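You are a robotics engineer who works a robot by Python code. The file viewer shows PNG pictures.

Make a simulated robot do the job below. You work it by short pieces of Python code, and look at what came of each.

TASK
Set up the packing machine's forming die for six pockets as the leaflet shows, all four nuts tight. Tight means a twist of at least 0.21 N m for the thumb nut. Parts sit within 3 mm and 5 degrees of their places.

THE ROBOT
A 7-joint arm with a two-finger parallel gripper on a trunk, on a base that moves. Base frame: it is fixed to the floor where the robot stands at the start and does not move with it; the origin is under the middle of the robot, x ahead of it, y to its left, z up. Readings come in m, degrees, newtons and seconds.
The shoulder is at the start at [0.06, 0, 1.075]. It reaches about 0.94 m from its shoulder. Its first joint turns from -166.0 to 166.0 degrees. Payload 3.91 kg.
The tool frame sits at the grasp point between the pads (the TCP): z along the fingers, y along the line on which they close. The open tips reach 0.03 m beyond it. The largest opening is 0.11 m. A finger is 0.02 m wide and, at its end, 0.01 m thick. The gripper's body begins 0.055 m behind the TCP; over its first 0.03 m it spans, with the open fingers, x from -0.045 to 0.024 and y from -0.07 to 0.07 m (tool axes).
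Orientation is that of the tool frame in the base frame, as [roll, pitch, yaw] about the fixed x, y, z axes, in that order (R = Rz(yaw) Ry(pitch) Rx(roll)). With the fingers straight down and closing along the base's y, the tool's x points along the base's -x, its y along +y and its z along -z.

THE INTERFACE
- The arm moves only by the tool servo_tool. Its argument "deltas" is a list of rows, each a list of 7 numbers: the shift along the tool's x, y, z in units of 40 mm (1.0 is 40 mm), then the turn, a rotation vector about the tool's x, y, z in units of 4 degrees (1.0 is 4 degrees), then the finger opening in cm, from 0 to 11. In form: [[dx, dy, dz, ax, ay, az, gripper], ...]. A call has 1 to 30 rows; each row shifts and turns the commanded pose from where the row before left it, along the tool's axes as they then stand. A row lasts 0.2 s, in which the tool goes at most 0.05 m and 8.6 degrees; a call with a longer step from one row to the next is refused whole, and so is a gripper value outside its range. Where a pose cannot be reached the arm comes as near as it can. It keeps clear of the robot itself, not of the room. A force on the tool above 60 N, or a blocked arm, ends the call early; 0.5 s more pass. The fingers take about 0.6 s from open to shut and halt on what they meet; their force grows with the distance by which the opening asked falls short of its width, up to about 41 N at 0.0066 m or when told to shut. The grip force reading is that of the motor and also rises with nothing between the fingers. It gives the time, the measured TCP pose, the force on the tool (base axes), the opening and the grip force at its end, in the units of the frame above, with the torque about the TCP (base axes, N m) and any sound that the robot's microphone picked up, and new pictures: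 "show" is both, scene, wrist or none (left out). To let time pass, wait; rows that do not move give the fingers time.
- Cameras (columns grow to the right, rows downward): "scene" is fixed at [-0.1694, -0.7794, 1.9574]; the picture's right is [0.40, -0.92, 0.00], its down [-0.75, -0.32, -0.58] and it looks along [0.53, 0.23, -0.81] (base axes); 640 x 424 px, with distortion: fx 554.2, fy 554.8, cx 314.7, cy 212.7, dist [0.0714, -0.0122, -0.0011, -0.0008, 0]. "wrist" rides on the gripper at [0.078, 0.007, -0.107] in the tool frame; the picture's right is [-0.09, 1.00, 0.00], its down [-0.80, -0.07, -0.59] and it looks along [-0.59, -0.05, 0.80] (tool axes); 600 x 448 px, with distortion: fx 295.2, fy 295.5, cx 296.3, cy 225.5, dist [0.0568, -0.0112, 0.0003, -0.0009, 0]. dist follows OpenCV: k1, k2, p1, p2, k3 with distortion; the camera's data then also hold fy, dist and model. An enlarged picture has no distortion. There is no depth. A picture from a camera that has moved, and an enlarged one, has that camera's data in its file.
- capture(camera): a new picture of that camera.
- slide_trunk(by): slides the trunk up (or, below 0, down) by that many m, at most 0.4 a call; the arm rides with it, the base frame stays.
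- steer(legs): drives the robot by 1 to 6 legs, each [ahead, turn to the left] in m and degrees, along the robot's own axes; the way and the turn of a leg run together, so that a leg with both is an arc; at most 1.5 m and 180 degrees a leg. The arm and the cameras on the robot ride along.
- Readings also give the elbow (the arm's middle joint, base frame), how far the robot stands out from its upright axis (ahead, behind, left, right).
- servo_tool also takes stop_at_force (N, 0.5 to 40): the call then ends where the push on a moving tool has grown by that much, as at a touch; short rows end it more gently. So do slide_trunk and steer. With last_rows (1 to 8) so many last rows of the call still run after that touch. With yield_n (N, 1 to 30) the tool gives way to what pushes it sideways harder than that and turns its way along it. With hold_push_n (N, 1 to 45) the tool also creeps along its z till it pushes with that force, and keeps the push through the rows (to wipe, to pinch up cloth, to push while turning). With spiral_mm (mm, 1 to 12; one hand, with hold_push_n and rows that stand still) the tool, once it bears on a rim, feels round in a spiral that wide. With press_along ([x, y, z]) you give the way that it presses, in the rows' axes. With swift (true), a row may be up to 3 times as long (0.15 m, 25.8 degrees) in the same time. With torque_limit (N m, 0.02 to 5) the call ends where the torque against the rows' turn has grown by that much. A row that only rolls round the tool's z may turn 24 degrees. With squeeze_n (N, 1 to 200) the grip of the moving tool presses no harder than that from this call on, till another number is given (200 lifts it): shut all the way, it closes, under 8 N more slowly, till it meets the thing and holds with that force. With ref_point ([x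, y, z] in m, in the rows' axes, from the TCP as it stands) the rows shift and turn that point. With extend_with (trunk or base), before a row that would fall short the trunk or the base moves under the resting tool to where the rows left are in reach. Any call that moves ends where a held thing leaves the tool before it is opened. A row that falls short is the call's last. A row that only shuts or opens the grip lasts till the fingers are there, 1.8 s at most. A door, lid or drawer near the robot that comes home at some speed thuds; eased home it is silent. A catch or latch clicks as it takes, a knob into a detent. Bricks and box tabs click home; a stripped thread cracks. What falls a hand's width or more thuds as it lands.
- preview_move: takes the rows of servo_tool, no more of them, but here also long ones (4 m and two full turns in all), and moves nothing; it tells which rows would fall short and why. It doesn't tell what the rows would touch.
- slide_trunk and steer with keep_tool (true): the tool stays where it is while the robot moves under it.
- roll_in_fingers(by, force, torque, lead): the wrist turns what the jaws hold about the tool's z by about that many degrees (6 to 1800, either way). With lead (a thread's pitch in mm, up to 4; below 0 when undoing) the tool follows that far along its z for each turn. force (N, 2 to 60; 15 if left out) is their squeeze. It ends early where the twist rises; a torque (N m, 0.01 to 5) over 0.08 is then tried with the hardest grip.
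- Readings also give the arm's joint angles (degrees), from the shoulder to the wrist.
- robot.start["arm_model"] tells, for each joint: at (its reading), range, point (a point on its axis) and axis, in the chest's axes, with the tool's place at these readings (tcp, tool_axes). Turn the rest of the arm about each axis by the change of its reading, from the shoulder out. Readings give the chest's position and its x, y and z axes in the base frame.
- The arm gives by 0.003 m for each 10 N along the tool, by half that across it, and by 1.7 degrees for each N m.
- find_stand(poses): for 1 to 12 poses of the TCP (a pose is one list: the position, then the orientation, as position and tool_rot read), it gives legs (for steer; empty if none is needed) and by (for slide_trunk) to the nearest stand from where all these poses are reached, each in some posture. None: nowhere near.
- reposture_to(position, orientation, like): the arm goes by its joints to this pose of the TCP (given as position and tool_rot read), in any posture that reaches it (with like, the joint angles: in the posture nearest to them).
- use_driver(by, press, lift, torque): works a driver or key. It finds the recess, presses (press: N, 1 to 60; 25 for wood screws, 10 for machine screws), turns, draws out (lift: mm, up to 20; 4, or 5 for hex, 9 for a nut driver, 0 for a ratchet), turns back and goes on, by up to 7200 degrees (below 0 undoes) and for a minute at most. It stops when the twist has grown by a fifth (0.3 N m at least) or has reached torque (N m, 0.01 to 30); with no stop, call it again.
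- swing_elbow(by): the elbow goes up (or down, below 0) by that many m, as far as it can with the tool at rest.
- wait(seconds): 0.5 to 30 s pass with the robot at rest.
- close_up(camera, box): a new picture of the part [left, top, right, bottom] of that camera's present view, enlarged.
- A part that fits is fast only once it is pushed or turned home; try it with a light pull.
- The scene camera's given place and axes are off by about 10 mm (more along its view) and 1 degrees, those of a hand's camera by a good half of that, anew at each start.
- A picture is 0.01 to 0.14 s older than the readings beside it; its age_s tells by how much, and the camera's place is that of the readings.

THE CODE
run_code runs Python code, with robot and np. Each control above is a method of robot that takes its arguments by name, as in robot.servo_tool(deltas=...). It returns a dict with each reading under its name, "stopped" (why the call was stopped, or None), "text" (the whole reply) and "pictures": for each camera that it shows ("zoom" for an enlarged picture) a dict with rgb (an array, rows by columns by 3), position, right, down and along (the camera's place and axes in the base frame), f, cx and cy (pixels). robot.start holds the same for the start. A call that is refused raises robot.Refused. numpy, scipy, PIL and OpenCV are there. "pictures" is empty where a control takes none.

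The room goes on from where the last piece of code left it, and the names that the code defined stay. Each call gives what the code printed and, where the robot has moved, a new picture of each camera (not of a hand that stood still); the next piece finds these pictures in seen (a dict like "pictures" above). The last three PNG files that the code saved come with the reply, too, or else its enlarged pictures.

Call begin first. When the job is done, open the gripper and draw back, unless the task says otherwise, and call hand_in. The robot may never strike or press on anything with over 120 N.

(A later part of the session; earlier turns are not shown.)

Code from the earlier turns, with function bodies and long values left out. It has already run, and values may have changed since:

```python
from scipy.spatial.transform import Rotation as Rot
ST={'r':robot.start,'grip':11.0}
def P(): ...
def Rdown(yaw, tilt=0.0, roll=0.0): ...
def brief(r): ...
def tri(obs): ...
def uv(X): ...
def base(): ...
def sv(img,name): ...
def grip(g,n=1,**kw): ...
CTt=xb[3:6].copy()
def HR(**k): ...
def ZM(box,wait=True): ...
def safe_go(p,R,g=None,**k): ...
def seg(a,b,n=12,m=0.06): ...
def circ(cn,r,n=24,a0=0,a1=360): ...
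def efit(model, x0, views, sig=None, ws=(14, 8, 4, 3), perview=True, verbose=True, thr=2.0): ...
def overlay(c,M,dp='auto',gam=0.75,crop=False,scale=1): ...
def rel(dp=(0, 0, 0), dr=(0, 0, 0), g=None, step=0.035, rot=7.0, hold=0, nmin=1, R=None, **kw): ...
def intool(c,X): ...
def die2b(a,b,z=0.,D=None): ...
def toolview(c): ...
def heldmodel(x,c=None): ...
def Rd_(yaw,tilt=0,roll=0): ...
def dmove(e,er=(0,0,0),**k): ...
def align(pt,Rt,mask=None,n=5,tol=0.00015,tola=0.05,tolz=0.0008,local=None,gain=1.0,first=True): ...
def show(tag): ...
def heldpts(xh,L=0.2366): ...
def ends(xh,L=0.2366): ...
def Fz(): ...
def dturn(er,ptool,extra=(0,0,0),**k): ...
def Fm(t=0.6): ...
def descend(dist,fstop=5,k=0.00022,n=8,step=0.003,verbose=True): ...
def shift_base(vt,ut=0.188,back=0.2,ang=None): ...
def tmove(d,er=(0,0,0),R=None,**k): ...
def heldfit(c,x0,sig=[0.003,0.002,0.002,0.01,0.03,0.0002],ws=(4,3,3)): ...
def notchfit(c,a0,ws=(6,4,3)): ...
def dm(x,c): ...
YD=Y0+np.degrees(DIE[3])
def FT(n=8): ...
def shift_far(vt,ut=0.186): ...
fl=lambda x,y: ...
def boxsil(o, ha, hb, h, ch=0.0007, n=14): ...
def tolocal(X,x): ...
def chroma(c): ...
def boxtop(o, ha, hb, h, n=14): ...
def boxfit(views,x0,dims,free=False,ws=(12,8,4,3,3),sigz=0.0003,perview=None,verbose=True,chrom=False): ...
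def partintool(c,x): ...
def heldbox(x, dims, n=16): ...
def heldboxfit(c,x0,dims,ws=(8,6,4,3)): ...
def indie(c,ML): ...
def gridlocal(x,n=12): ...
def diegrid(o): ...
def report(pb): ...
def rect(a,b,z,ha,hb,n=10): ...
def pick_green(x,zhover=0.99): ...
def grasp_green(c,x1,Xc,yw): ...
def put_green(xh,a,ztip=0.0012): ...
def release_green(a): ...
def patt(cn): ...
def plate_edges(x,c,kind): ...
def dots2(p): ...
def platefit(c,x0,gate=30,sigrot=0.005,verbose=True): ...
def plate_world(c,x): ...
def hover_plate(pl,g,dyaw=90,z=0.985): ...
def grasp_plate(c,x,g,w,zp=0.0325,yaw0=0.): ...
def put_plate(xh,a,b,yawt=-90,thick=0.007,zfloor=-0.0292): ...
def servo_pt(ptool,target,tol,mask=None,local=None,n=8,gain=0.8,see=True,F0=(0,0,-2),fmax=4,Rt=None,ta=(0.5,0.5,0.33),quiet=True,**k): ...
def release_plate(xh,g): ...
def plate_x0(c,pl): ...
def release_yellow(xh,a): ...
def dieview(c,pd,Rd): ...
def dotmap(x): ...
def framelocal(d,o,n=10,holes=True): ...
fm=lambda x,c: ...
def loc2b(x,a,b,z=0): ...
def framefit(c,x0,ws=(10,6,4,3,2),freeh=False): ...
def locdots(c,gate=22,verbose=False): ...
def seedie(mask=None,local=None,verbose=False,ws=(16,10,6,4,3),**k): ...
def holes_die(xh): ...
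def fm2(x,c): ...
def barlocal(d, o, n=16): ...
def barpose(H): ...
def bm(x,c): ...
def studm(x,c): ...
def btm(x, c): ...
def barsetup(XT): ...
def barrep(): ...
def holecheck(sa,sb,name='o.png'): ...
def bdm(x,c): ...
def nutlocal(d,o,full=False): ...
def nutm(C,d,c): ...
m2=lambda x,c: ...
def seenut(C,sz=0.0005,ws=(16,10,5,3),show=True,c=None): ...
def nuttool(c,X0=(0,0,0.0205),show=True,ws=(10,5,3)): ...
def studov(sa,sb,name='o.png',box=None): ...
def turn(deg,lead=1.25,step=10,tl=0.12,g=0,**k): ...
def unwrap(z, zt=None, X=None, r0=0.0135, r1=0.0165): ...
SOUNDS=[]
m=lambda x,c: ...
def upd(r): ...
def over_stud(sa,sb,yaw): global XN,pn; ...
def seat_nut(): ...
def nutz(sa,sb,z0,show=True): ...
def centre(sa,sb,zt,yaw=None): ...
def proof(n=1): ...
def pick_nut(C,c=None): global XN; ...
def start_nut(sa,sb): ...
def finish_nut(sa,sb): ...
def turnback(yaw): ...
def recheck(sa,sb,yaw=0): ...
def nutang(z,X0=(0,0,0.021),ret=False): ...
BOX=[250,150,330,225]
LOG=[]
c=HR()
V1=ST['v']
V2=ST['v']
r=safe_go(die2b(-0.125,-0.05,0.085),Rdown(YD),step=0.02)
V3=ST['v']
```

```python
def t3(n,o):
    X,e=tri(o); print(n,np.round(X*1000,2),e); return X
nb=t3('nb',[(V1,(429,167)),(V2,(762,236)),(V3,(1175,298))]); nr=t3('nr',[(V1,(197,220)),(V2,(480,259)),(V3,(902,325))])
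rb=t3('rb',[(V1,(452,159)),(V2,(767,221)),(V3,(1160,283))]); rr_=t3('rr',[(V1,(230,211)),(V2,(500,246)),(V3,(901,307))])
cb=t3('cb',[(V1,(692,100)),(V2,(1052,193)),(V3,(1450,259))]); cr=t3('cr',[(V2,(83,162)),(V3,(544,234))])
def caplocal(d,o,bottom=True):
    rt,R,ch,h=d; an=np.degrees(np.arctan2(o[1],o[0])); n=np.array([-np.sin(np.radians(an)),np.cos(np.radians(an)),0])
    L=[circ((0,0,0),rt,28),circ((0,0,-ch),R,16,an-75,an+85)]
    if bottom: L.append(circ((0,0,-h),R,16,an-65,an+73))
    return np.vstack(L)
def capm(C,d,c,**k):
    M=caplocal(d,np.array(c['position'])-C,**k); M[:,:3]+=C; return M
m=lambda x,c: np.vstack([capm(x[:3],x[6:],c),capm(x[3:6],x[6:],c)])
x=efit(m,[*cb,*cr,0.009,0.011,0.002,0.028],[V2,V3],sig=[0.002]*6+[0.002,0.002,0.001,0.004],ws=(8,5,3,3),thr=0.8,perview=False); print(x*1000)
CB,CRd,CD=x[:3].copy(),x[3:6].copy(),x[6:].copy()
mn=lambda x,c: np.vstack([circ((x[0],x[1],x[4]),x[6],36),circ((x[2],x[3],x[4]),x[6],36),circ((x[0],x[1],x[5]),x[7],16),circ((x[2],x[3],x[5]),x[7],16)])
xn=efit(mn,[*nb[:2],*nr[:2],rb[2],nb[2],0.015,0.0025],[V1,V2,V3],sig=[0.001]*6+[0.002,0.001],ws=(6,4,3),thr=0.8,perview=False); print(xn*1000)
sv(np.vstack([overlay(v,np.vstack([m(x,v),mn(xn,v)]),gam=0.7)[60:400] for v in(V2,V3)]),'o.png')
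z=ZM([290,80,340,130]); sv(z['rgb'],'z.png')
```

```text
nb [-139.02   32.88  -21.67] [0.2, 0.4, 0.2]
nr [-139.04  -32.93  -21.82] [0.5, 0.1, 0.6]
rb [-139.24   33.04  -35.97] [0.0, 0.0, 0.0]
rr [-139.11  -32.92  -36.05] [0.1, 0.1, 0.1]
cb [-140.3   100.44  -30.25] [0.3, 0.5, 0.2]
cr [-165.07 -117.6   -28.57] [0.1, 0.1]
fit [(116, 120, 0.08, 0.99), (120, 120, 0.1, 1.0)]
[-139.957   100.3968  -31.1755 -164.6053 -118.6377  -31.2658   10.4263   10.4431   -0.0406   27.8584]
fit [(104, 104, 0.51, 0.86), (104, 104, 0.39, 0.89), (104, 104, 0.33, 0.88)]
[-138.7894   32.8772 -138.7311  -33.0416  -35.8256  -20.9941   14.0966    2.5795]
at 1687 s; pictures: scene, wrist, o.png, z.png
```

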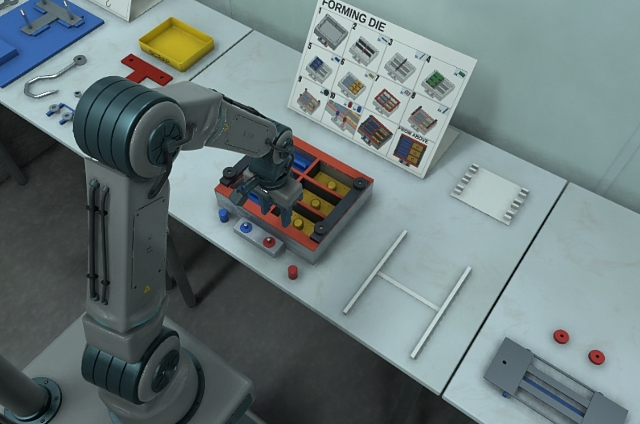

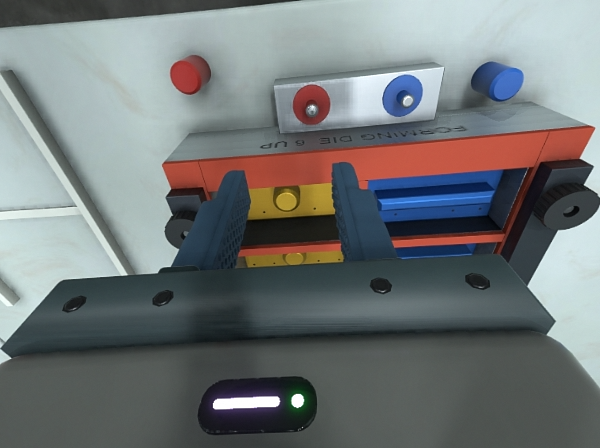

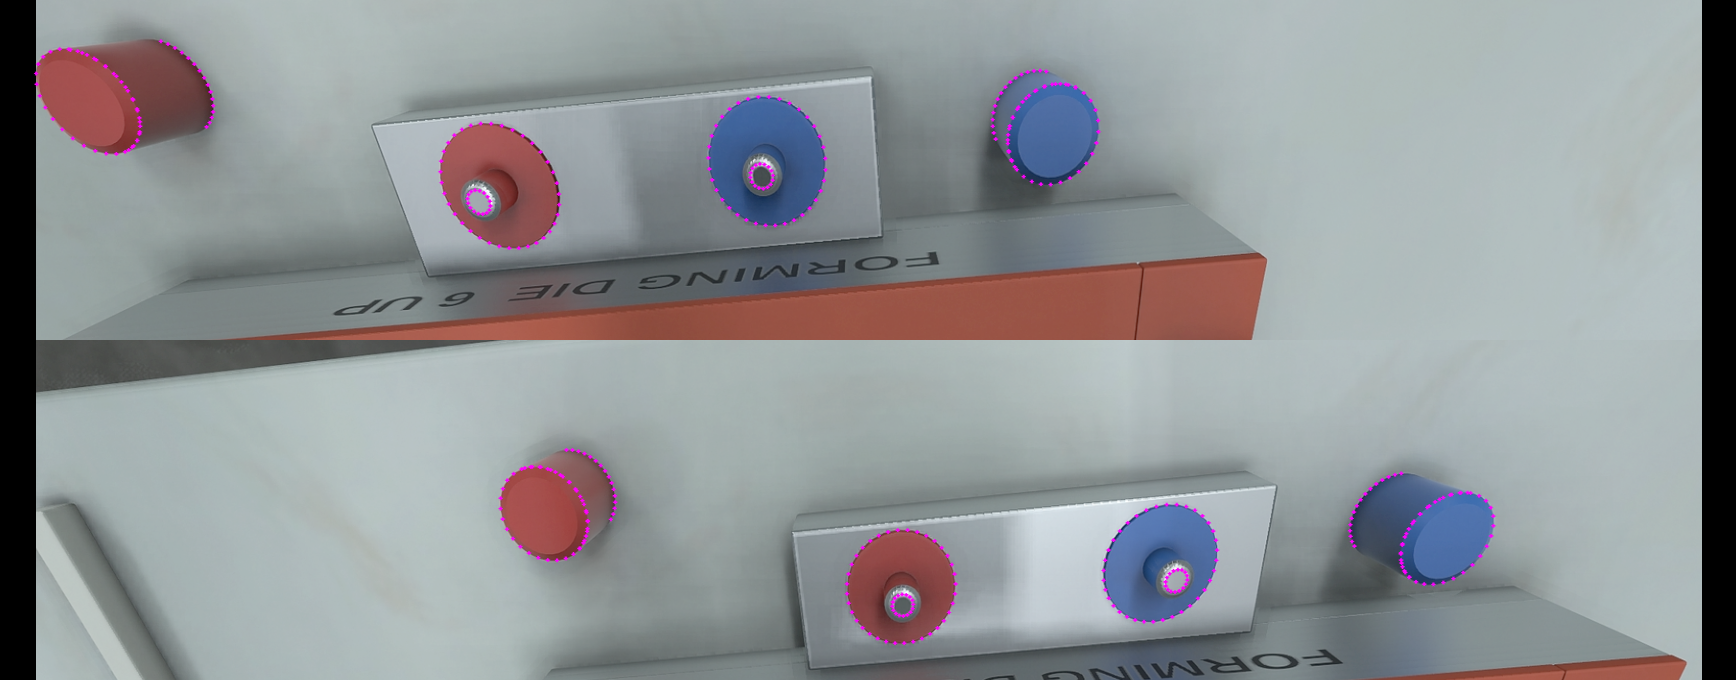

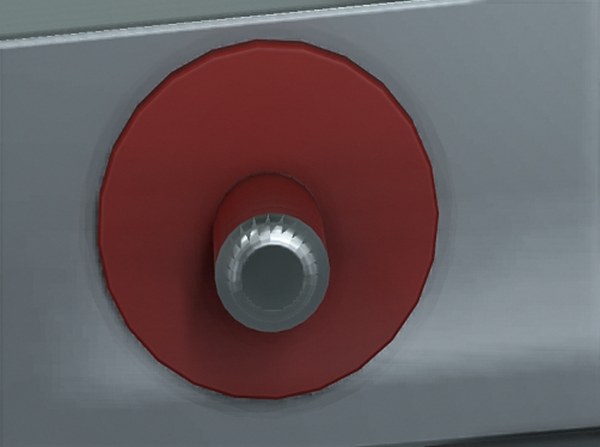

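```python
CD=np.array([0.01044,0.01044,0,0.02786])
def captool(c,X0,show=True,ws=(10,5,3),sz=0.002,bottom=True,tilt=False):
    t=toolview(c); Rm=Rot.from_euler('x',180,degrees=True)
    def m(x,c):
        R=Rot.from_rotvec([0,x[3],0])*Rm; M=caplocal(CD,R.inv().apply(CTt-x[:3]),bottom); return np.c_[R.apply(M[:,:3])+x[:3],R.apply(M[:,3:])]
    x=efit(m,[*X0,0],[t],sig=[0.003,0.003,sz,0.03 if tilt else 1e-5],ws=ws,perview=False,thr=0.8)
    if show: sv(overlay(t,m(x,t),gam=0.6,crop=True,scale=2),'o.png')
    print(' cap in tool',np.round(x[:3]*1000,2),'tilt %.2f'%np.degrees(x[3])); return x[:3]
def seecap(Cd,**k):
    c=HR(); c['op']=ST['r']['opening']; ST['cn']=c
    return captool(c,intool(c,die2b(*Cd)+ST['off']),**k),c
r=safe_go(die2b(CB[0],CB[1],0.085),Rdown(YD),g=3.4,step=0.02)
r=safe_go(die2b(CB[0],CB[1],0.045),Rdown(YD),step=0.01); print(brief(r))
Xt,c=seecap(CB,sz=0.001)
r=tmove([Xt[0],Xt[1],Xt[2]-0.040],R=c['R'],step=0.005,stop_at_force=3); print(brief(r)); assert not r['stopped']
Xt,c=seecap(CB,sz=0.001); sv(c['rgb'],'w.png'); print(c['R'].as_euler('xyz',degrees=True))
```

```text
p [ 0.4059 -0.2939  0.9826] rot [179.8   0.1 168.4] F [ 0.2 -0.2  0.2] T [ 0.    0.01 -0.01] open 0.0340 ff 0.1 stop None
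fit [(60, 60, 0.12, 1.0)]
 cap in tool [-1.01  1.32 75.94] tilt 0.00
p [ 0.406  -0.2935  0.9456] rot [179.8   0.1 168.4] F [-1.6  0.6  0.3] T [-0.02  0.   -0.01] open 0.0340 ff 0.0 stop None
fit [(60, 60, 0.09, 1.0)]
 cap in tool [-0.1   0.2  39.18] tilt 0.00
[179.8317   0.0114 168.3985]
at 1694 s; pictures: scene, wrist, o.png, w.png
```

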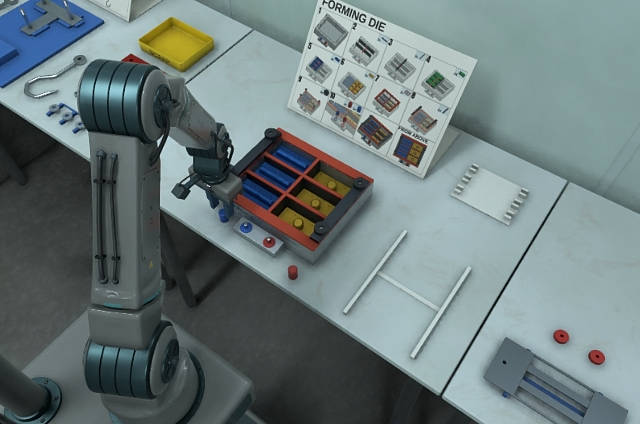

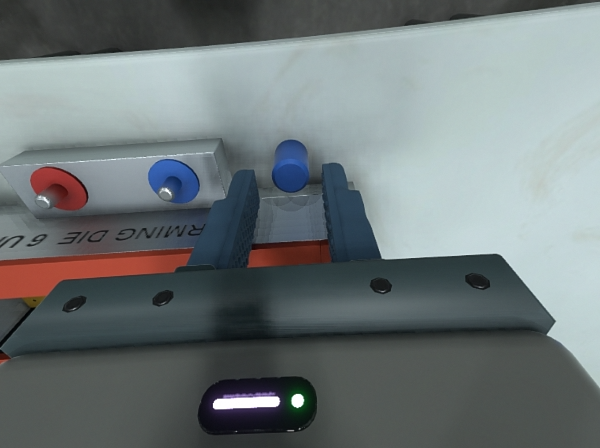

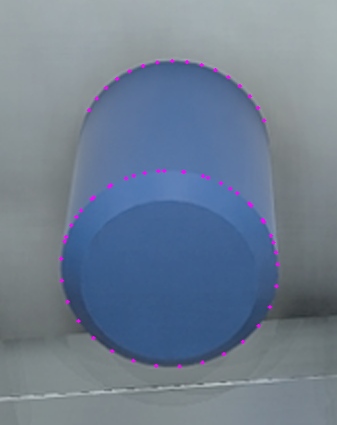

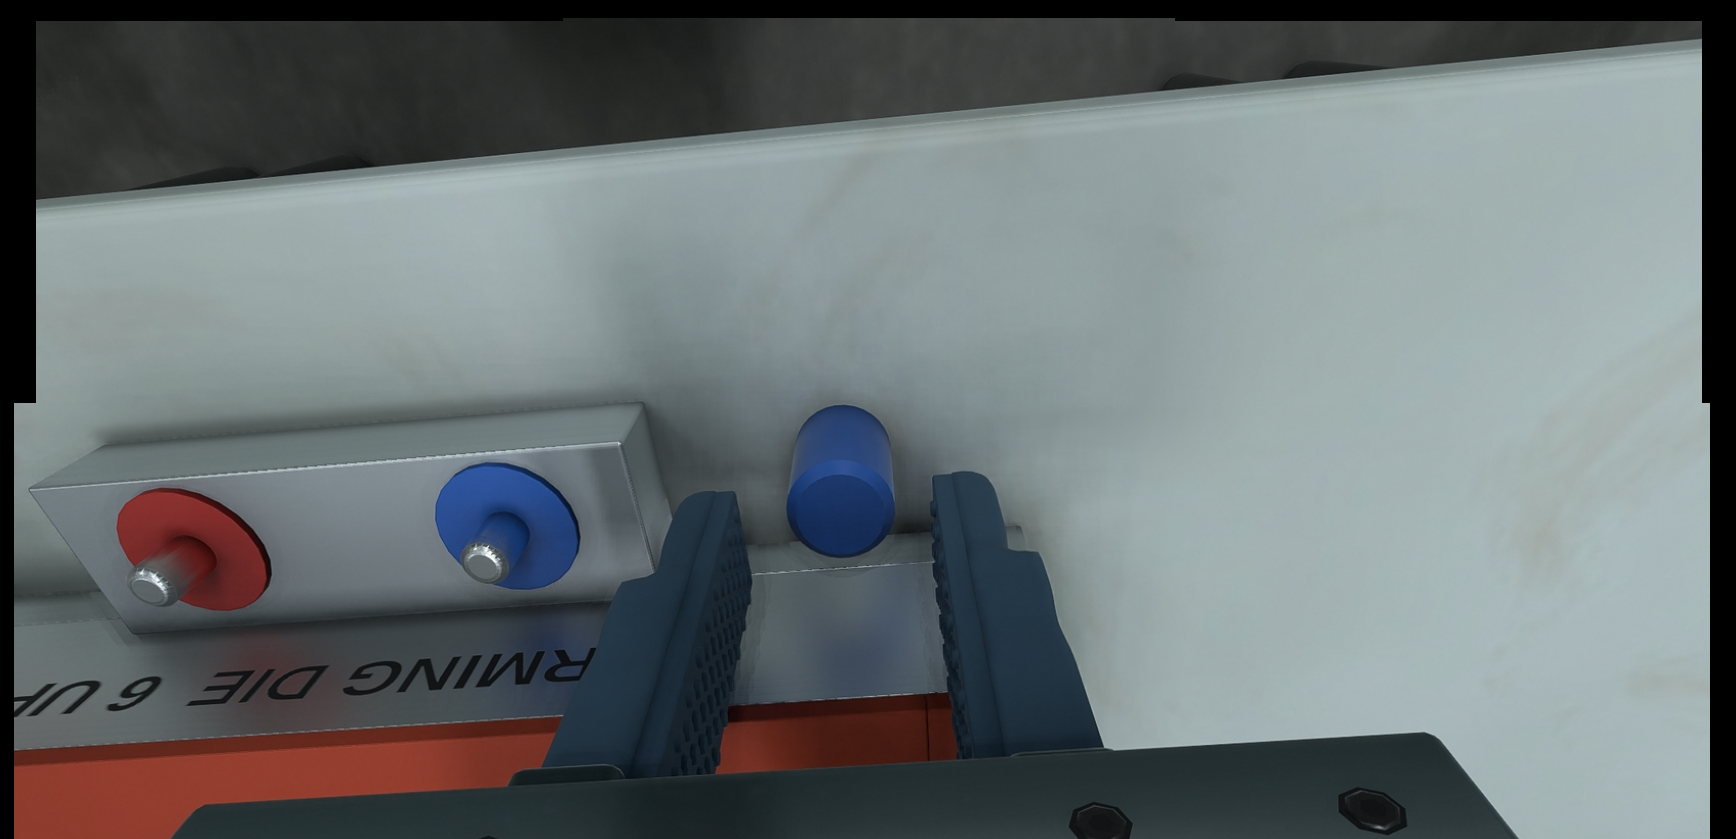

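```python
r=tmove([Xt[0],Xt[1],Xt[2]-0.0145],R=c['R'],step=0.004,stop_at_force=3); print(brief(r)); assert not r['stopped']
Xt,c=seecap(CB,sz=0.001,show=False)
if abs(Xt[:2]).max()>0.0009: tmove([Xt[0],Xt[1],0],R=c['R'])
r=grip(0,1,squeeze_n=200); r=upd(robot.wait(seconds=0.5)); print(brief(r))
r=rel([0,0,0.01],step=0.004); r=rel([0,0,0.045],step=0.01); r=upd(robot.wait(seconds=0.5)); print(brief(r))
c=HR(); c['op']=ST['r']['opening']; XC=captool(c,[0,0,0.0145],tilt=True); XC=captool(c,XC)
```

```text
p [ 0.4066 -0.2932  0.9215] rot [179.8   0.1 168.4] F [ 0.2  0.1 -0.1] T [ 0.01  0.01 -0.02] open 0.0340 ff 0.0 stop None
fit [(60, 60, 0.1, 1.0)]
 cap in tool [ 0.05  0.66 15.21] tilt 0.00
p [ 0.4067 -0.293   0.9213] rot [179.8   0.1 168.4] F [-0.4  0.6  0.4] T [ 0.01 -0.04  0.01] open 0.0194 ff 40.6 stop None
p [ 0.4057 -0.2916  0.9773] rot [179.8   0.1 168.4] F [-0.2  0.2 -0.4] T [ 0.   -0.01 -0.01] open 0.0194 ff 41.1 stop None
fit [(37, 60, 0.11, 1.0)]
 cap in tool [ 0.3   0.06 14.4 ] tilt -0.09
fit [(37, 60, 0.17, 1.0)]
 cap in tool [ 0.23  0.06 14.52] tilt -0.00
at 1701 s; pictures: scene, wrist, o.png
```

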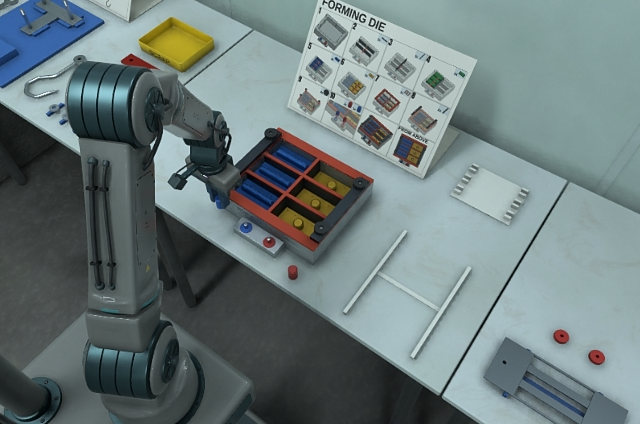

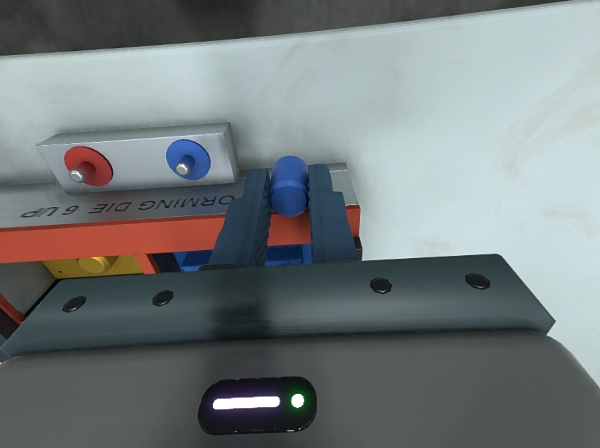

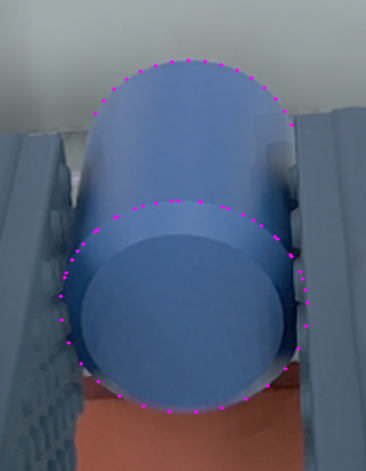

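```python
def blocklocal(x):
    af,bl,br,zb,aw=x[:5]
    return np.vstack([seg((af,br,zb),(af,bl,zb),24),seg((af,bl,zb),(aw,bl,zb),10,0.12),seg((af,br,zb),(aw,br,zb),10,0.12),seg((aw,br,zb),(aw,bl,zb),24)])
k1=t3('k1',[(V1,(524,68)),(V2,(871,139)),(V3,(1276,207))]); k2=t3('k2',[(V1,(111,170)),(V2,(373,186)),(V3,(793,252))])
mb=lambda x,c: np.vstack([blocklocal(x),seg((x[5],-0.13,x[6]),(x[5],0.13,x[6]),40)])
xk=efit(mb,[k1[0],k1[1],k2[1],k1[2],-0.119,-0.119,0.005],[V1,V2,V3],sig=[0.001]*7,ws=(5,3,3),thr=1,perview=False); print(xk*1000)
NIP={'b':np.array([-0.1389,0.033,-0.0213]),'r':np.array([-0.1389,-0.033,-0.0213])}
LOCM=np.vstack([mb(xk,None),circ((xn[0],xn[1],xn[4]),xn[6],36),circ((xn[2],xn[3],xn[4]),xn[6],36)])
caploc=lambda o: LOCM
CMASK=([-0.012,-0.012,0.011],[0.012,0.012,0.0435])
pc=XC+[0,0,CD[3]]
r=safe_go(die2b(-0.139,0.033,0.040),Rdown(YD),step=0.012); upd(robot.wait(seconds=0.5))
seedie(CMASK,caploc,True,ws=(12,8,4,3)); report(pc)
ok=servo_pt(pc,NIP['b']+[0,0,0.004],[0.0004,0.0004,0.001],mask=CMASK,local=caploc,Rt=Rd_(180),ta=(0.4,0.4,3),see=False,n=10,quiet=False,F0=(0,0,0),ws=(12,8,4,3)); report(pc)
sv(overlay(ST['c'],ST['c']['M'],dp=None,gam=0.7),'o.png')
```

```text
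k1 [-154.13   59.45  -37.69] [0.3, 0.2, 0.1]
k2 [-154.16  -59.28  -37.55] [0.0, 0.0, 0.1]
fit [(101, 108, 0.31, 0.85), (108, 108, 0.22, 1.0), (108, 108, 0.19, 1.0)]
[-154.5179   59.3071  -59.4096  -37.3625 -119.4492 -118.9702    4.6675]
fit [(140, 180, 0.23, 0.96)]
 off [-0.0531 -0.7083  0.6744] [0.0346 0.0125 0.0728] tool in die [-138.9622   32.0182   39.5886] [-179.75    0.17 -179.84]
part [-139.06   31.89   -2.79] tool z 39.59 rot [   0.25    0.17 -179.84] F [-0.2, -0.1, -0.1] T [-0.03, -0.01, 0.01]
0 err [  0.16   1.11 -14.51] rot [ 0.25  0.17 -0.16] F [-0.2, -0.1, -0.1] off [-0.1 -0.7  0.7]
1 err [-0.19  0.59 -0.36] rot [ 0.25  0.18 -0.15] F [-0.1, -0.3, 0.2] off [ 0.3 -0.3 -0.2]
2 err [-0.17  0.58 -0.33] rot [ 0.24  0.17 -0.16] F [0.2, 0.0, -0.1] off [ 0.3 -0.3 -0.3]
3 err [-0.18  0.58 -0.33] rot [ 0.24  0.17 -0.16] F [-0.1, 0.3, 0.0] off [ 0.3 -0.3 -0.3]
4 err [ 0.05 -0.8  -0.06] rot [ 0.26  0.2  -0.15] F [-0.3, -0.7, 0.5] off [-0.5 -0.1  0. ]
5 err [ 0.7  -0.57  0.31] rot [ 0.28  0.18 -0.14] F [0.8, 0.4, 0.2] off [-0.2  0.9  0.3]
6 err [ 0.77 -0.55  0.31] rot [ 0.28  0.19 -0.14] F [0.7, -0.7, -0.3] off [-0.1  0.9  0.3]
7 err [-0.64 -0.39  0.41] rot [ 0.23  0.18 -0.17] F [0.5, -0.3, 0.0] off [-0.2  0.1  0.1]
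8 err [-0.67 -0.39  0.41] rot [ 0.23  0.18 -0.17] F [0.6, -0.9, 0.6] off [-0.1  0.2  0.1]
9 err [ 0.11 -0.03 -0.47] rot [ 0.22  0.22 -0.17] F [0.4, 0.1, -0.5] off [-0.  -0.1  1.2]
part [-139.01   33.03  -16.83] tool z 25.55 rot [   0.22    0.22 -179.83] F [0.4, 0.1, -0.5] T [-0.05, 0.01, 0.0]
at 1712 s; pictures: scene, wrist, o.png
```

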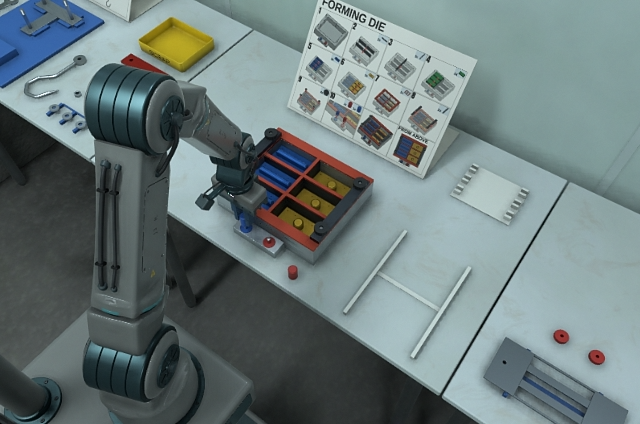

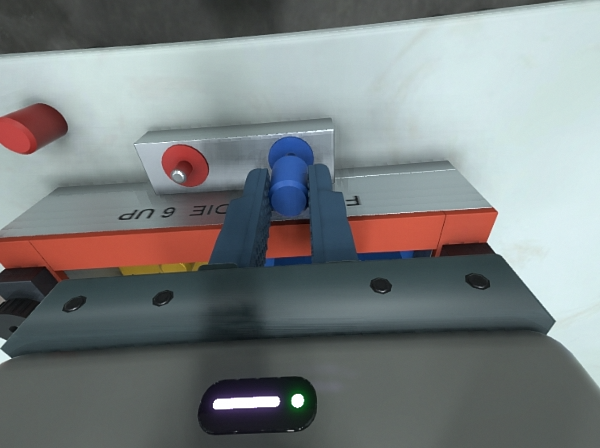

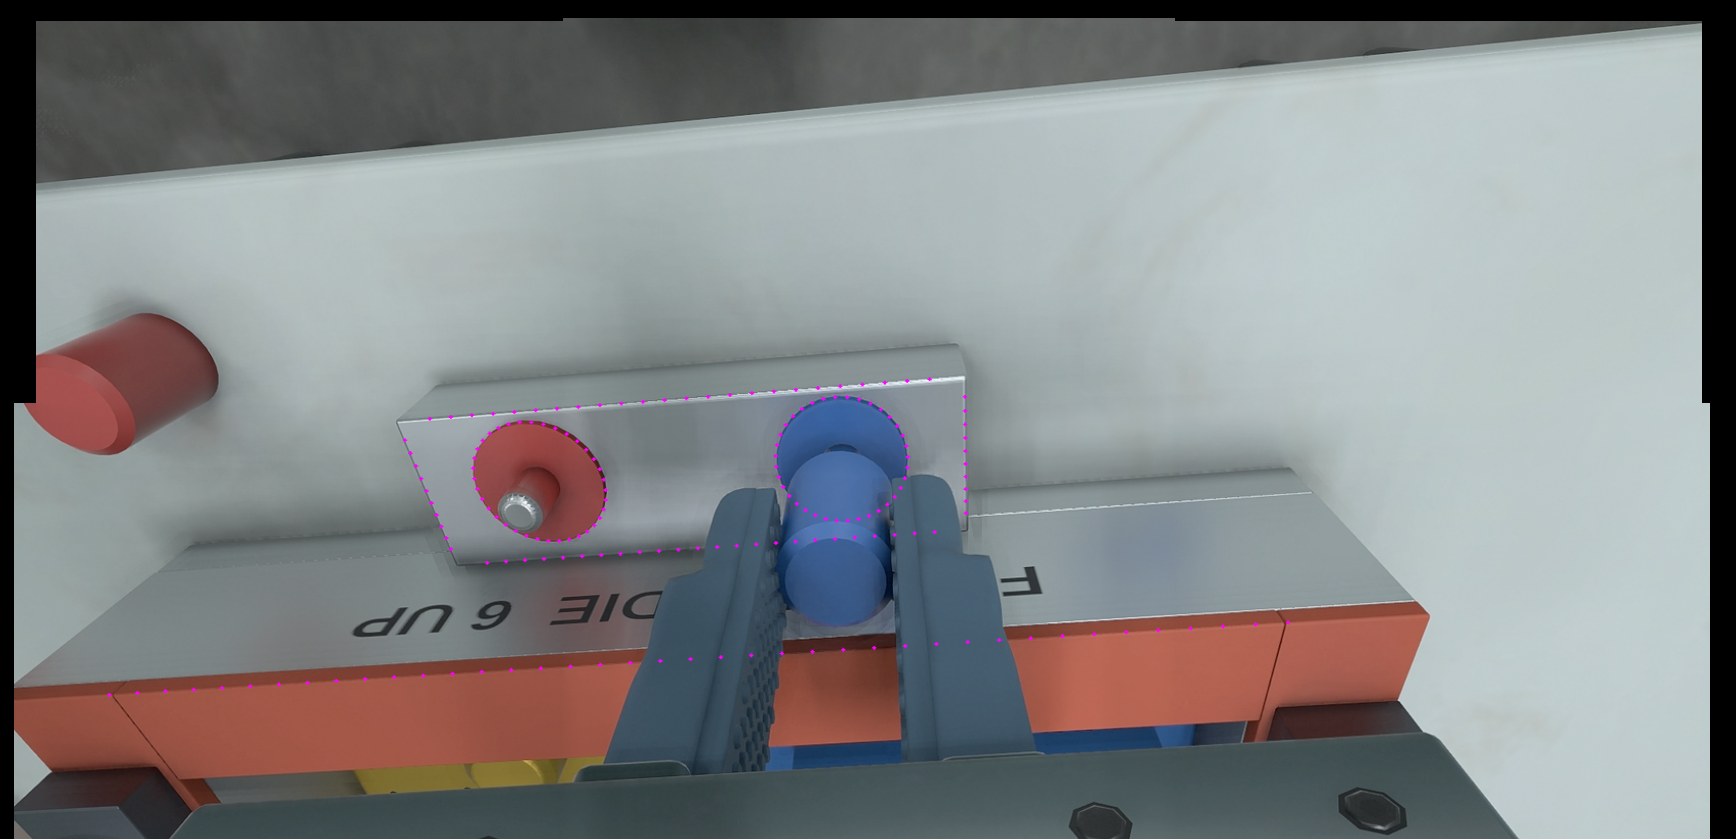

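```python
def capstat():
    global XC2
    seedie(CMASK,caploc,False,ws=(12,8,4,3)); XC2=captool(ST['c0'],XC,show=False); q=report(XC2+[0,0,CD[3]]); return q
r=dmove([0,0,-0.021],step=0.001,stop_at_force=4); print(brief(r)); q=capstat(); print(FT(3))
sv(overlay(ST['c'],ST['c']['M'],dp=None,gam=0.7)[300:700,350:1100],'o.png')
```

```text
p [ 0.3935 -0.3584  0.9578] rot [-179.8    0.2  168.4] F [-0.3  0.4 -1. ] T [-0.02  0.01 -0.01] open 0.0194 ff 41.6 stop stopped in row 9: the force on the tool changed by as much as was asked; the commanded pose now lies on the row's line, as far along as the tool got
fit [(37, 60, 0.21, 0.97)]
 cap in tool [ 0.18  0.05 14.67] tilt 0.00
part [-138.67   33.49  -23.38] tool z 19.16 rot [   0.25    0.17 -179.84] F [0.6, -1.1, -0.6] T [0.01, -0.02, 0.0]
(array([ 0.0896,  0.223 , -0.0333]), array([-0.0254, -0.0087, -0.0267]))
at 1717 s; pictures: scene, wrist, o.png
```

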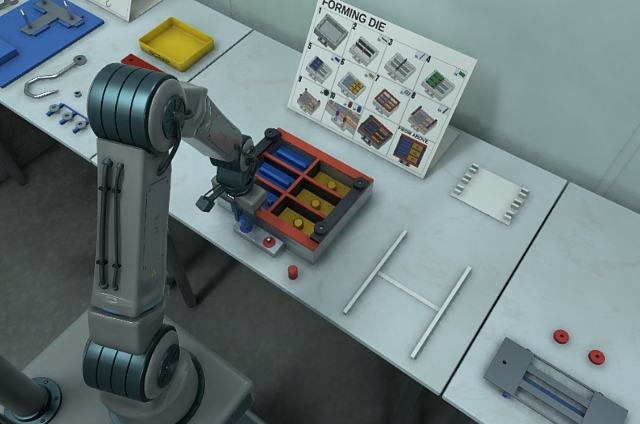

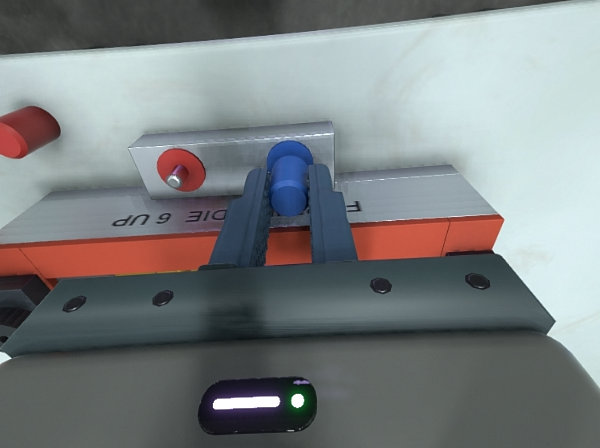

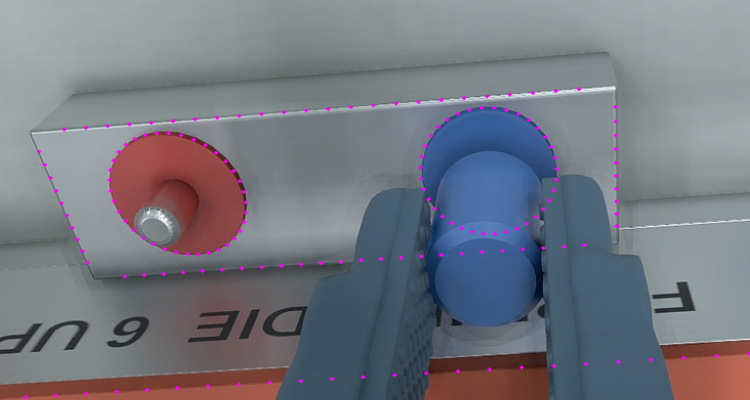

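```python
dmove([-0.0002,-0.0004,0],step=0.001)
for i in range(4):
    r=dmove([0,0,-0.0015],step=0.0008); F,T=FT(2); q=capstat(); print('   F',np.round(F,1),np.round(T,2))
    if F[2]>22 or np.linalg.norm(F[:2])>8: break
sv(overlay(ST['c'],ST['c']['M'],dp=None,gam=0.7)[300:700,350:1100],'o.png')
```

```text
fit [(37, 60, 0.19, 0.97)]
 cap in tool [ 0.25  0.04 14.53] tilt -0.00
part [-138.95   32.58  -24.74] tool z 17.64 rot [   0.28    0.15 -179.88] F [-0.4, -0.1, 0.3] T [0.04, -0.02, 0.0]
   F [ 0.2 -0.2 -0. ] [-0.   -0.01 -0.  ]
fit [(37, 60, 0.21, 1.0)]
 cap in tool [ 0.22  0.05 14.58] tilt -0.00
part [-138.89   32.69  -25.93] tool z 16.5 rot [   0.27    0.13 -179.87] F [-0.5, -0.4, 0.1] T [-0.01, -0.02, 0.0]
   F [-0.2  0.4 -0.1] [-0.01  0.03 -0.  ]
fit [(37, 60, 0.21, 0.97)]
 cap in tool [ 0.24  0.06 14.53] tilt -0.00
part [-139.37   32.53  -28.07] tool z 14.32 rot [   0.18    0.31 -179.88] F [2.0, 1.5, -0.3] T [0.09, -0.12, 0.04]
   F [ 2.   1.2 -0.6] [ 0.05 -0.09  0.02]
fit [(37, 60, 0.2, 0.97)]
 cap in tool [ 0.21  0.03 14.62] tilt -0.00
part [-139.18   32.34  -28.5 ] tool z 13.98 rot [   0.35   -0.13 -179.84] F [0.6, 1.3, -0.3] T [0.08, -0.04, 0.0]
   F [2.9 1.9 0.1] [ 0.07 -0.11 -0.  ]
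at 1726 s; pictures: scene, wrist, o.png
```

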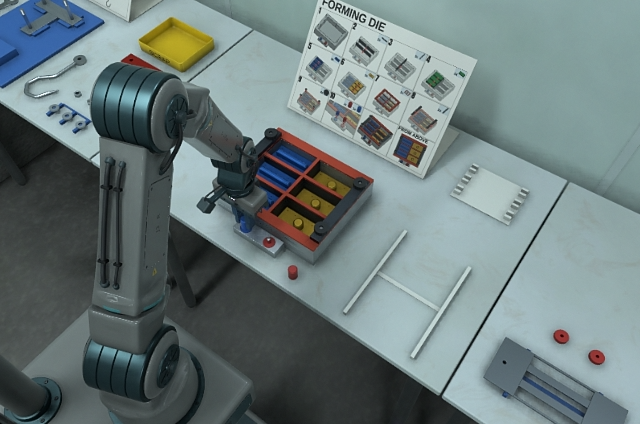

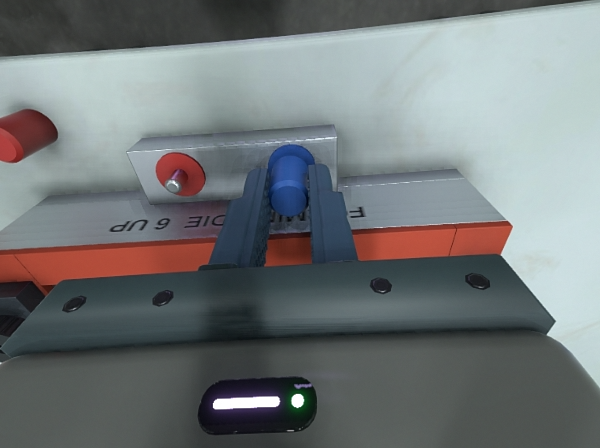

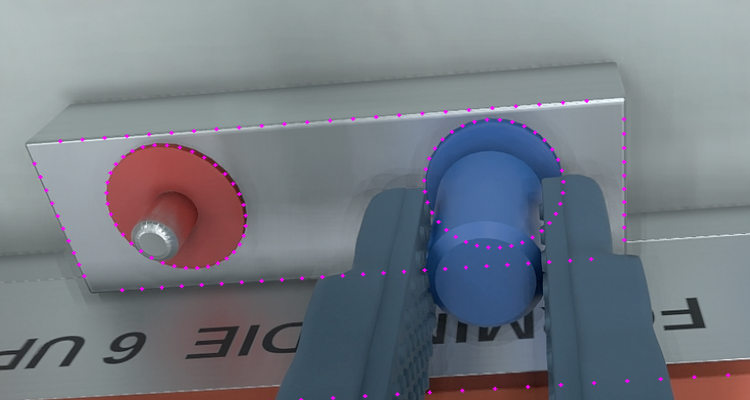

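```python
def pushcap(n=10,fz=16,step=0.0015):
    F,T=FT(2)
    for i in range(n):
        lat=np.clip(F[:2]*0.00018,-0.0008,0.0008) if np.linalg.norm(F[:2])>1.5 else np.zeros(2)
        r=dmove([lat[0],lat[1],-step],step=0.0008); F0=r['contact_force'][2]; F,T=FT(2); q=capstat(); print('   F',F0,np.round(F,1),np.round(T,2))
        if F[2]>fz or np.linalg.norm(F[:2])>9: break
    sv(overlay(ST['c'],ST['c']['M'],dp=None,gam=0.7)[300:700,350:1400],'o.png')
pushcap(10,14)
```

```text
fit [(37, 60, 0.24, 0.92)]
 cap in tool [ 0.12  0.02 14.77] tilt -0.00
part [-139.18   32.66  -31.06] tool z 11.57 rot [   0.47   -0.1  -179.87] F [0.5, 0.8, 0.3] T [-0.01, 0.02, 0.01]
   F 0.2 [-0.   0.1  0. ] [-0.01 -0.   -0.02]
fit [(37, 60, 0.19, 0.95)]
 cap in tool [ 0.08 -0.   14.87] tilt -0.00
part [-139.1    32.73  -32.3 ] tool z 10.43 rot [   0.46   -0.1  -179.86] F [-0.3, 0.2, -1.0] T [-0.01, -0.01, 0.0]
   F -0.8 [-0.7 -0.5  0.6] [-0.02  0.    0.02]
fit [(38, 60, 0.23, 0.95)]
 cap in tool [ 0.   -0.03 15.  ] tilt -0.00
part [-138.48   32.23  -33.56] tool z 9.3 rot [   0.41   -0.12 -179.86] F [0.6, 0.6, -0.3] T [0.03, 0.02, 0.01]
   F -0.5 [0.3 0.2 0.1] [0.02 0.02 0.  ]
fit [(37, 60, 0.21, 0.95)]
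 cap in tool [ 0.17  0.03 14.7 ] tilt -0.00
part [-138.6    32.57  -34.85] tool z 7.7 rot [   0.44   -0.09 -179.85] F [0.4, -0.3, -0.9] T [-0.02, 0.0, 0.0]
   F -0.3 [ 0.   0.1 -0.1] [ 0.    0.01 -0.  ]
fit [(37, 60, 0.19, 0.95)]
 cap in tool [ 0.15  0.03 14.73] tilt -0.00
part [-138.54   32.6   -34.96] tool z 7.63 rot [   0.44   -0.09 -179.85] F [-0.5, -0.3, 2.7] T [0.0, 0.03, 0.01]
   F 2.5 [-0.4 -0.1  2.6] [-0.01  0.03 -0.02]
fit [(37, 60, 0.18, 0.97)]
 cap in tool [ 0.16  0.03 14.71] tilt -0.00
part [-138.49   32.61  -34.98] tool z 7.58 rot [   0.43   -0.08 -179.85] F [-0.7, -0.6, 7.1] T [0.0, 0.06, -0.02]
   F 7.9 [-0.4  0.   8.3] [-0.02  0.05 -0.02]
EXTRA {'heard': 'snap'}
fit [(37, 60, 0.26, 0.97)]
 cap in tool [ 0.29  0.03 14.4 ] tilt 0.00
part [-138.69   32.67  -34.61] tool z 7.65 rot [   0.43   -0.05 -179.86] F [-1.3, 0.3, 10.3] T [-0.05, 0.05, -0.01]
   F 11.2 [-0.6 -0.3 10.6] [ 0.01  0.06 -0.01]
fit [(36, 60, 0.24, 0.94)]
 cap in tool [ 0.35  0.06 14.26] tilt 0.00
part [-138.74   32.78  -34.46] tool z 7.66 rot [   0.39    0.02 -179.88] F [-1.4, -1.0, 13.5] T [0.0, 0.02, -0.04]
   F 13.8 [-1.5 -0.7 13. ] [-0.06  0.02 -0.02]
fit [(36, 60, 0.24, 0.94)]
 cap in tool [ 0.38  0.06 14.14] tilt 0.00
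part [-138.76   32.79  -34.39] tool z 7.61 rot [   0.3     0.06 -179.88] F [-1.6, -0.1, 17.5] T [0.05, 0.06, -0.05]
   F 18.4 [-2.2 -0.4 18.2] [ 0.01  0.03 -0.02]
at 1746 s; pictures: scene, wrist, o.png
```

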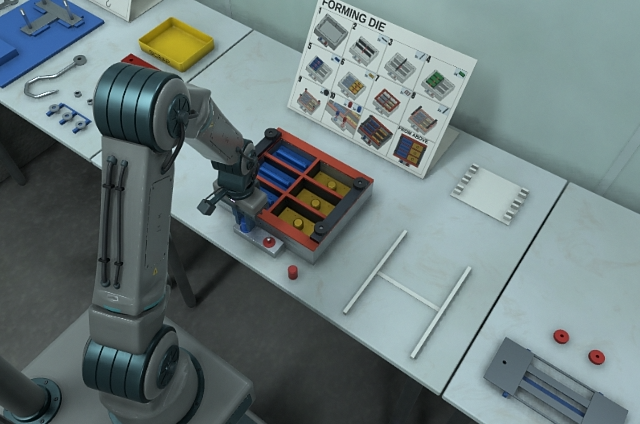

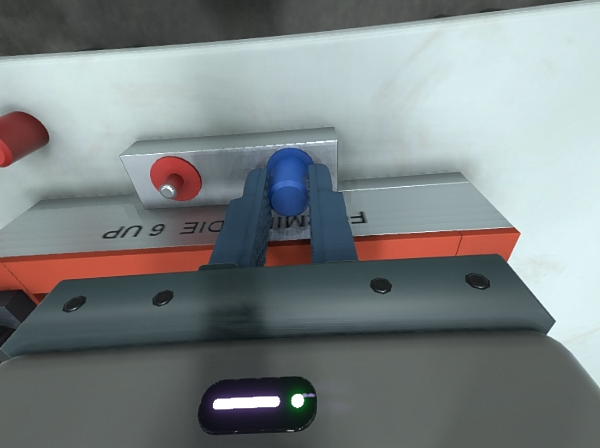

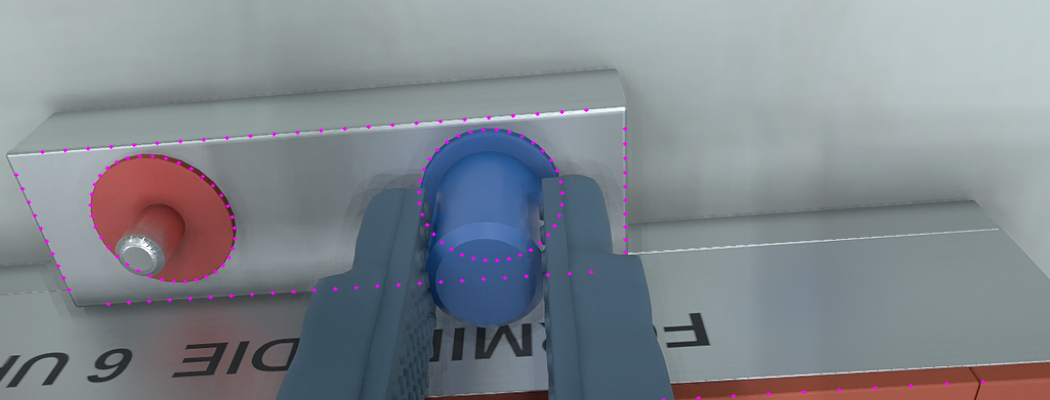

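```python
def pulltest():
    F,T=FT(2)
    for i in range(8):
        d=np.clip((F[2]+3.0)*0.00022,0.0006,0.003)
        r=dmove([F[0]*0.00015,F[1]*0.00015,d],step=0.001); F,T=FT(3); q=capstat(); print('   F',np.round(F,1))
        if F[2]<-2.2 or q[2]>-0.033: break
    r=dmove([0,0,F[2]*0.0003],step=0.001); print(FT(2))
pulltest()
```

```text
fit [(36, 60, 0.26, 0.97)]
 cap in tool [ 0.34  0.06 14.21] tilt 0.00
part [-138.69   32.79  -34.5 ] tool z 7.57 rot [   0.3     0.14 -179.9 ] F [0.3, 0.9, 9.9] T [0.05, -0.06, -0.02]
   F [0.6 0.5 9.6]
fit [(36, 60, 0.26, 0.94)]
 cap in tool [ 0.46  0.08 13.98] tilt 0.00
part [-139.06   32.99  -34.09] tool z 7.74 rot [   0.3     0.08 -179.89] F [1.4, 0.9, 3.1] T [0.09, -0.09, 0.01]
   F [1.4 1.5 2.9]
fit [(36, 60, 0.22, 0.94)]
 cap in tool [ 0.47  0.09 13.97] tilt 0.00
part [-139.08   33.    -34.08] tool z 7.75 rot [   0.3     0.07 -179.9 ] F [2.2, -0.5, 4.1] T [0.1, -0.06, 0.01]
   F [1.5 0.7 2.8]
fit [(36, 60, 0.17, 0.94)]
 cap in tool [ 0.46  0.09 14.01] tilt 0.00
part [-139.07   33.    -34.12] tool z 7.75 rot [   0.31    0.04 -179.9 ] F [3.2, 1.5, -2.0] T [0.04, -0.06, 0.01]
   F [ 2.5  1.2 -2.2]
fit [(36, 60, 0.25, 0.94)]
 cap in tool [ 0.4   0.07 14.13] tilt 0.00
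part [-139.04   32.97  -34.19] tool z 7.81 rot [   0.41    0.06 -179.91] F [3.2, 0.8, -1.4] T [0.03, -0.08, -0.05]
   F [ 3.   1.6 -1.9]
fit [(37, 60, 0.31, 0.95)]
 cap in tool [ 0.36  0.05 14.27] tilt 0.00
part [-139.01   32.92  -34.31] tool z 7.82 rot [   0.53   -0.13 -179.88] F [-1.6, -1.0, -5.4] T [0.0, 0.02, -0.02]
   F [ 0.1  0.1 -5.8]
(array([-3.0808, -2.1245,  0.15  ]), array([-0.0839,  0.0591,  0.02  ]))
at 1764 s; pictures: scene, wrist, 4264_zoom.png, 4265_zoom.png, 4266_zoom.png
```

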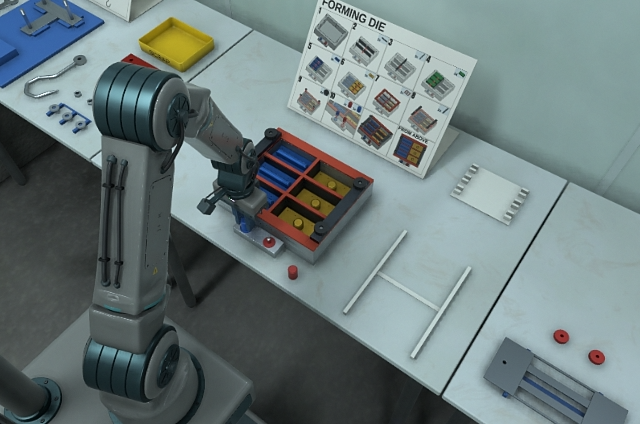

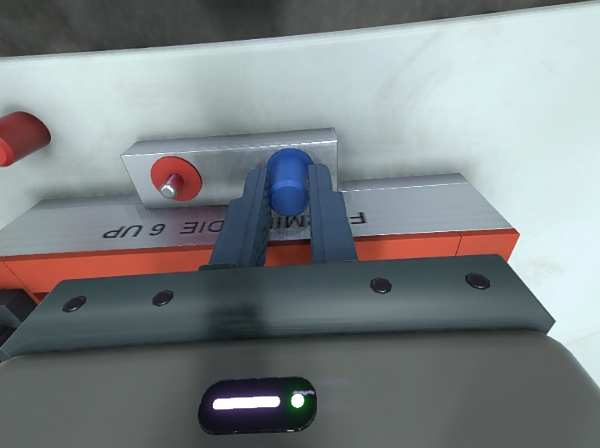

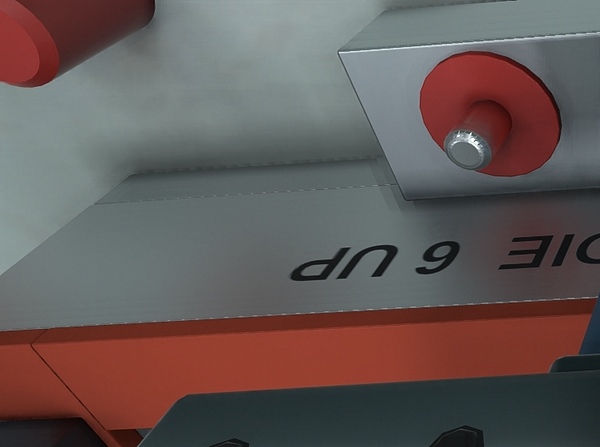

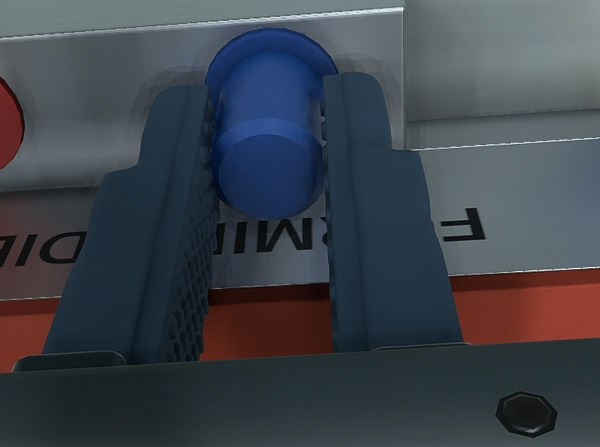

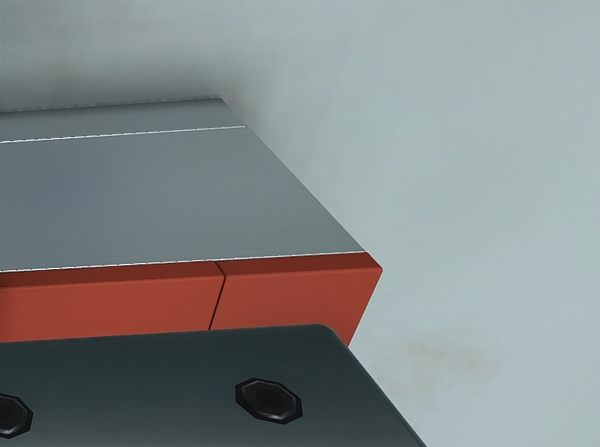

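```python
r=grip(3.4,3); r=rel([0,0,0.06],step=0.01); print(brief(r))
r=safe_go(die2b(CRd[0],CRd[1],0.068),Rdown(YD),g=3.4,step=0.02); print(r['joint angles'])
r=safe_go(die2b(CRd[0],CRd[1],0.045),Rdown(YD),step=0.01); print(brief(r))
Xt,c=seecap(CRd,sz=0.001,show=False,ws=(16,10,5,3)); assert abs(Xt[:2]).max()<0.005
r=tmove([Xt[0],Xt[1],Xt[2]-0.040],R=c['R'],step=0.005,stop_at_force=3); print(brief(r)); assert not r['stopped']
Xt,c=seecap(CRd,sz=0.001,show=False); assert abs(Xt[:2]).max()<0.003
r=tmove([Xt[0],Xt[1],Xt[2]-0.0145],R=c['R'],step=0.004,stop_at_force=3); print(brief(r)); assert not r['stopped']
Xt,c=seecap(CRd,sz=0.001,show=False)
if abs(Xt[:2]).max()>0.0009: tmove([Xt[0],Xt[1],0],R=c['R'])
r=grip(0,1,squeeze_n=200); r=upd(robot.wait(seconds=0.5)); print(brief(r))
r=rel([0,0,0.01],step=0.004); r=rel([0,0,0.05],step=0.01); r=upd(robot.wait(seconds=0.5)); print(brief(r))
c=HR(); c['op']=ST['r']['opening']; XC=captool(c,[0,0,0.0145],tilt=True); XC=captool(c,XC)
```

```text
p [ 0.3924 -0.3578  1.007 ] rot [-179.8    0.3  168.4] F [-0.3 -0.2  0.7] T [ 0.03 -0.01 -0.01] open 0.0342 ff 0.1 stop None
[-0.9, 15.5, -5.7, 132.0, 2.9, 33.0, -7.2]
p [ 0.3373 -0.5031  0.9845] rot [-180.    -0.4  168.1] F [-0.2 -0.6  0.5] T [ 0.01 -0.01  0.01] open 0.0342 ff 0.1 stop None
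fit [(60, 60, 0.1, 1.0)]
 cap in tool [-0.07  1.13 77.6 ] tilt -0.00
p [ 0.3383 -0.5031  0.9445] rot [-180.    -0.4  168. ] F [ 0.3 -0.6 -0.9] T [ 0.   -0.02 -0.01] open 0.0342 ff 0.1 stop None
fit [(60, 60, 0.19, 1.0)]
 cap in tool [ 0.08  0.95 38.76] tilt -0.00
p [ 0.3357 -0.5017  0.9211] rot [-180.    -0.4  168.1] F [ 0.4  0.5 -0.2] T [ 0.02 -0.02  0.01] open 0.0342 ff 0.1 stop None
fit [(60, 60, 0.26, 1.0)]
 cap in tool [-0.84  0.09 15.05] tilt -0.00
p [ 0.336  -0.5017  0.9209] rot [-179.8    0.   168. ] F [-0.2  0.5  0.3] T [-0.01 -0.01  0.  ] open 0.0191 ff 41.1 stop None
p [ 0.335  -0.5029  0.982 ] rot [-179.8    0.   168. ] F [ 0.3 -0.1 -0.1] T [ 0.    0.01 -0.01] open 0.0191 ff 40.8 stop None
fit [(34, 60, 0.04, 1.0)]
 cap in tool [-0.66  0.02 14.61] tilt -0.01
fit [(34, 60, 0.04, 1.0)]
 cap in tool [-0.66  0.02 14.6 ] tilt -0.00
at 1780 s; pictures: scene, wrist, o.png
```

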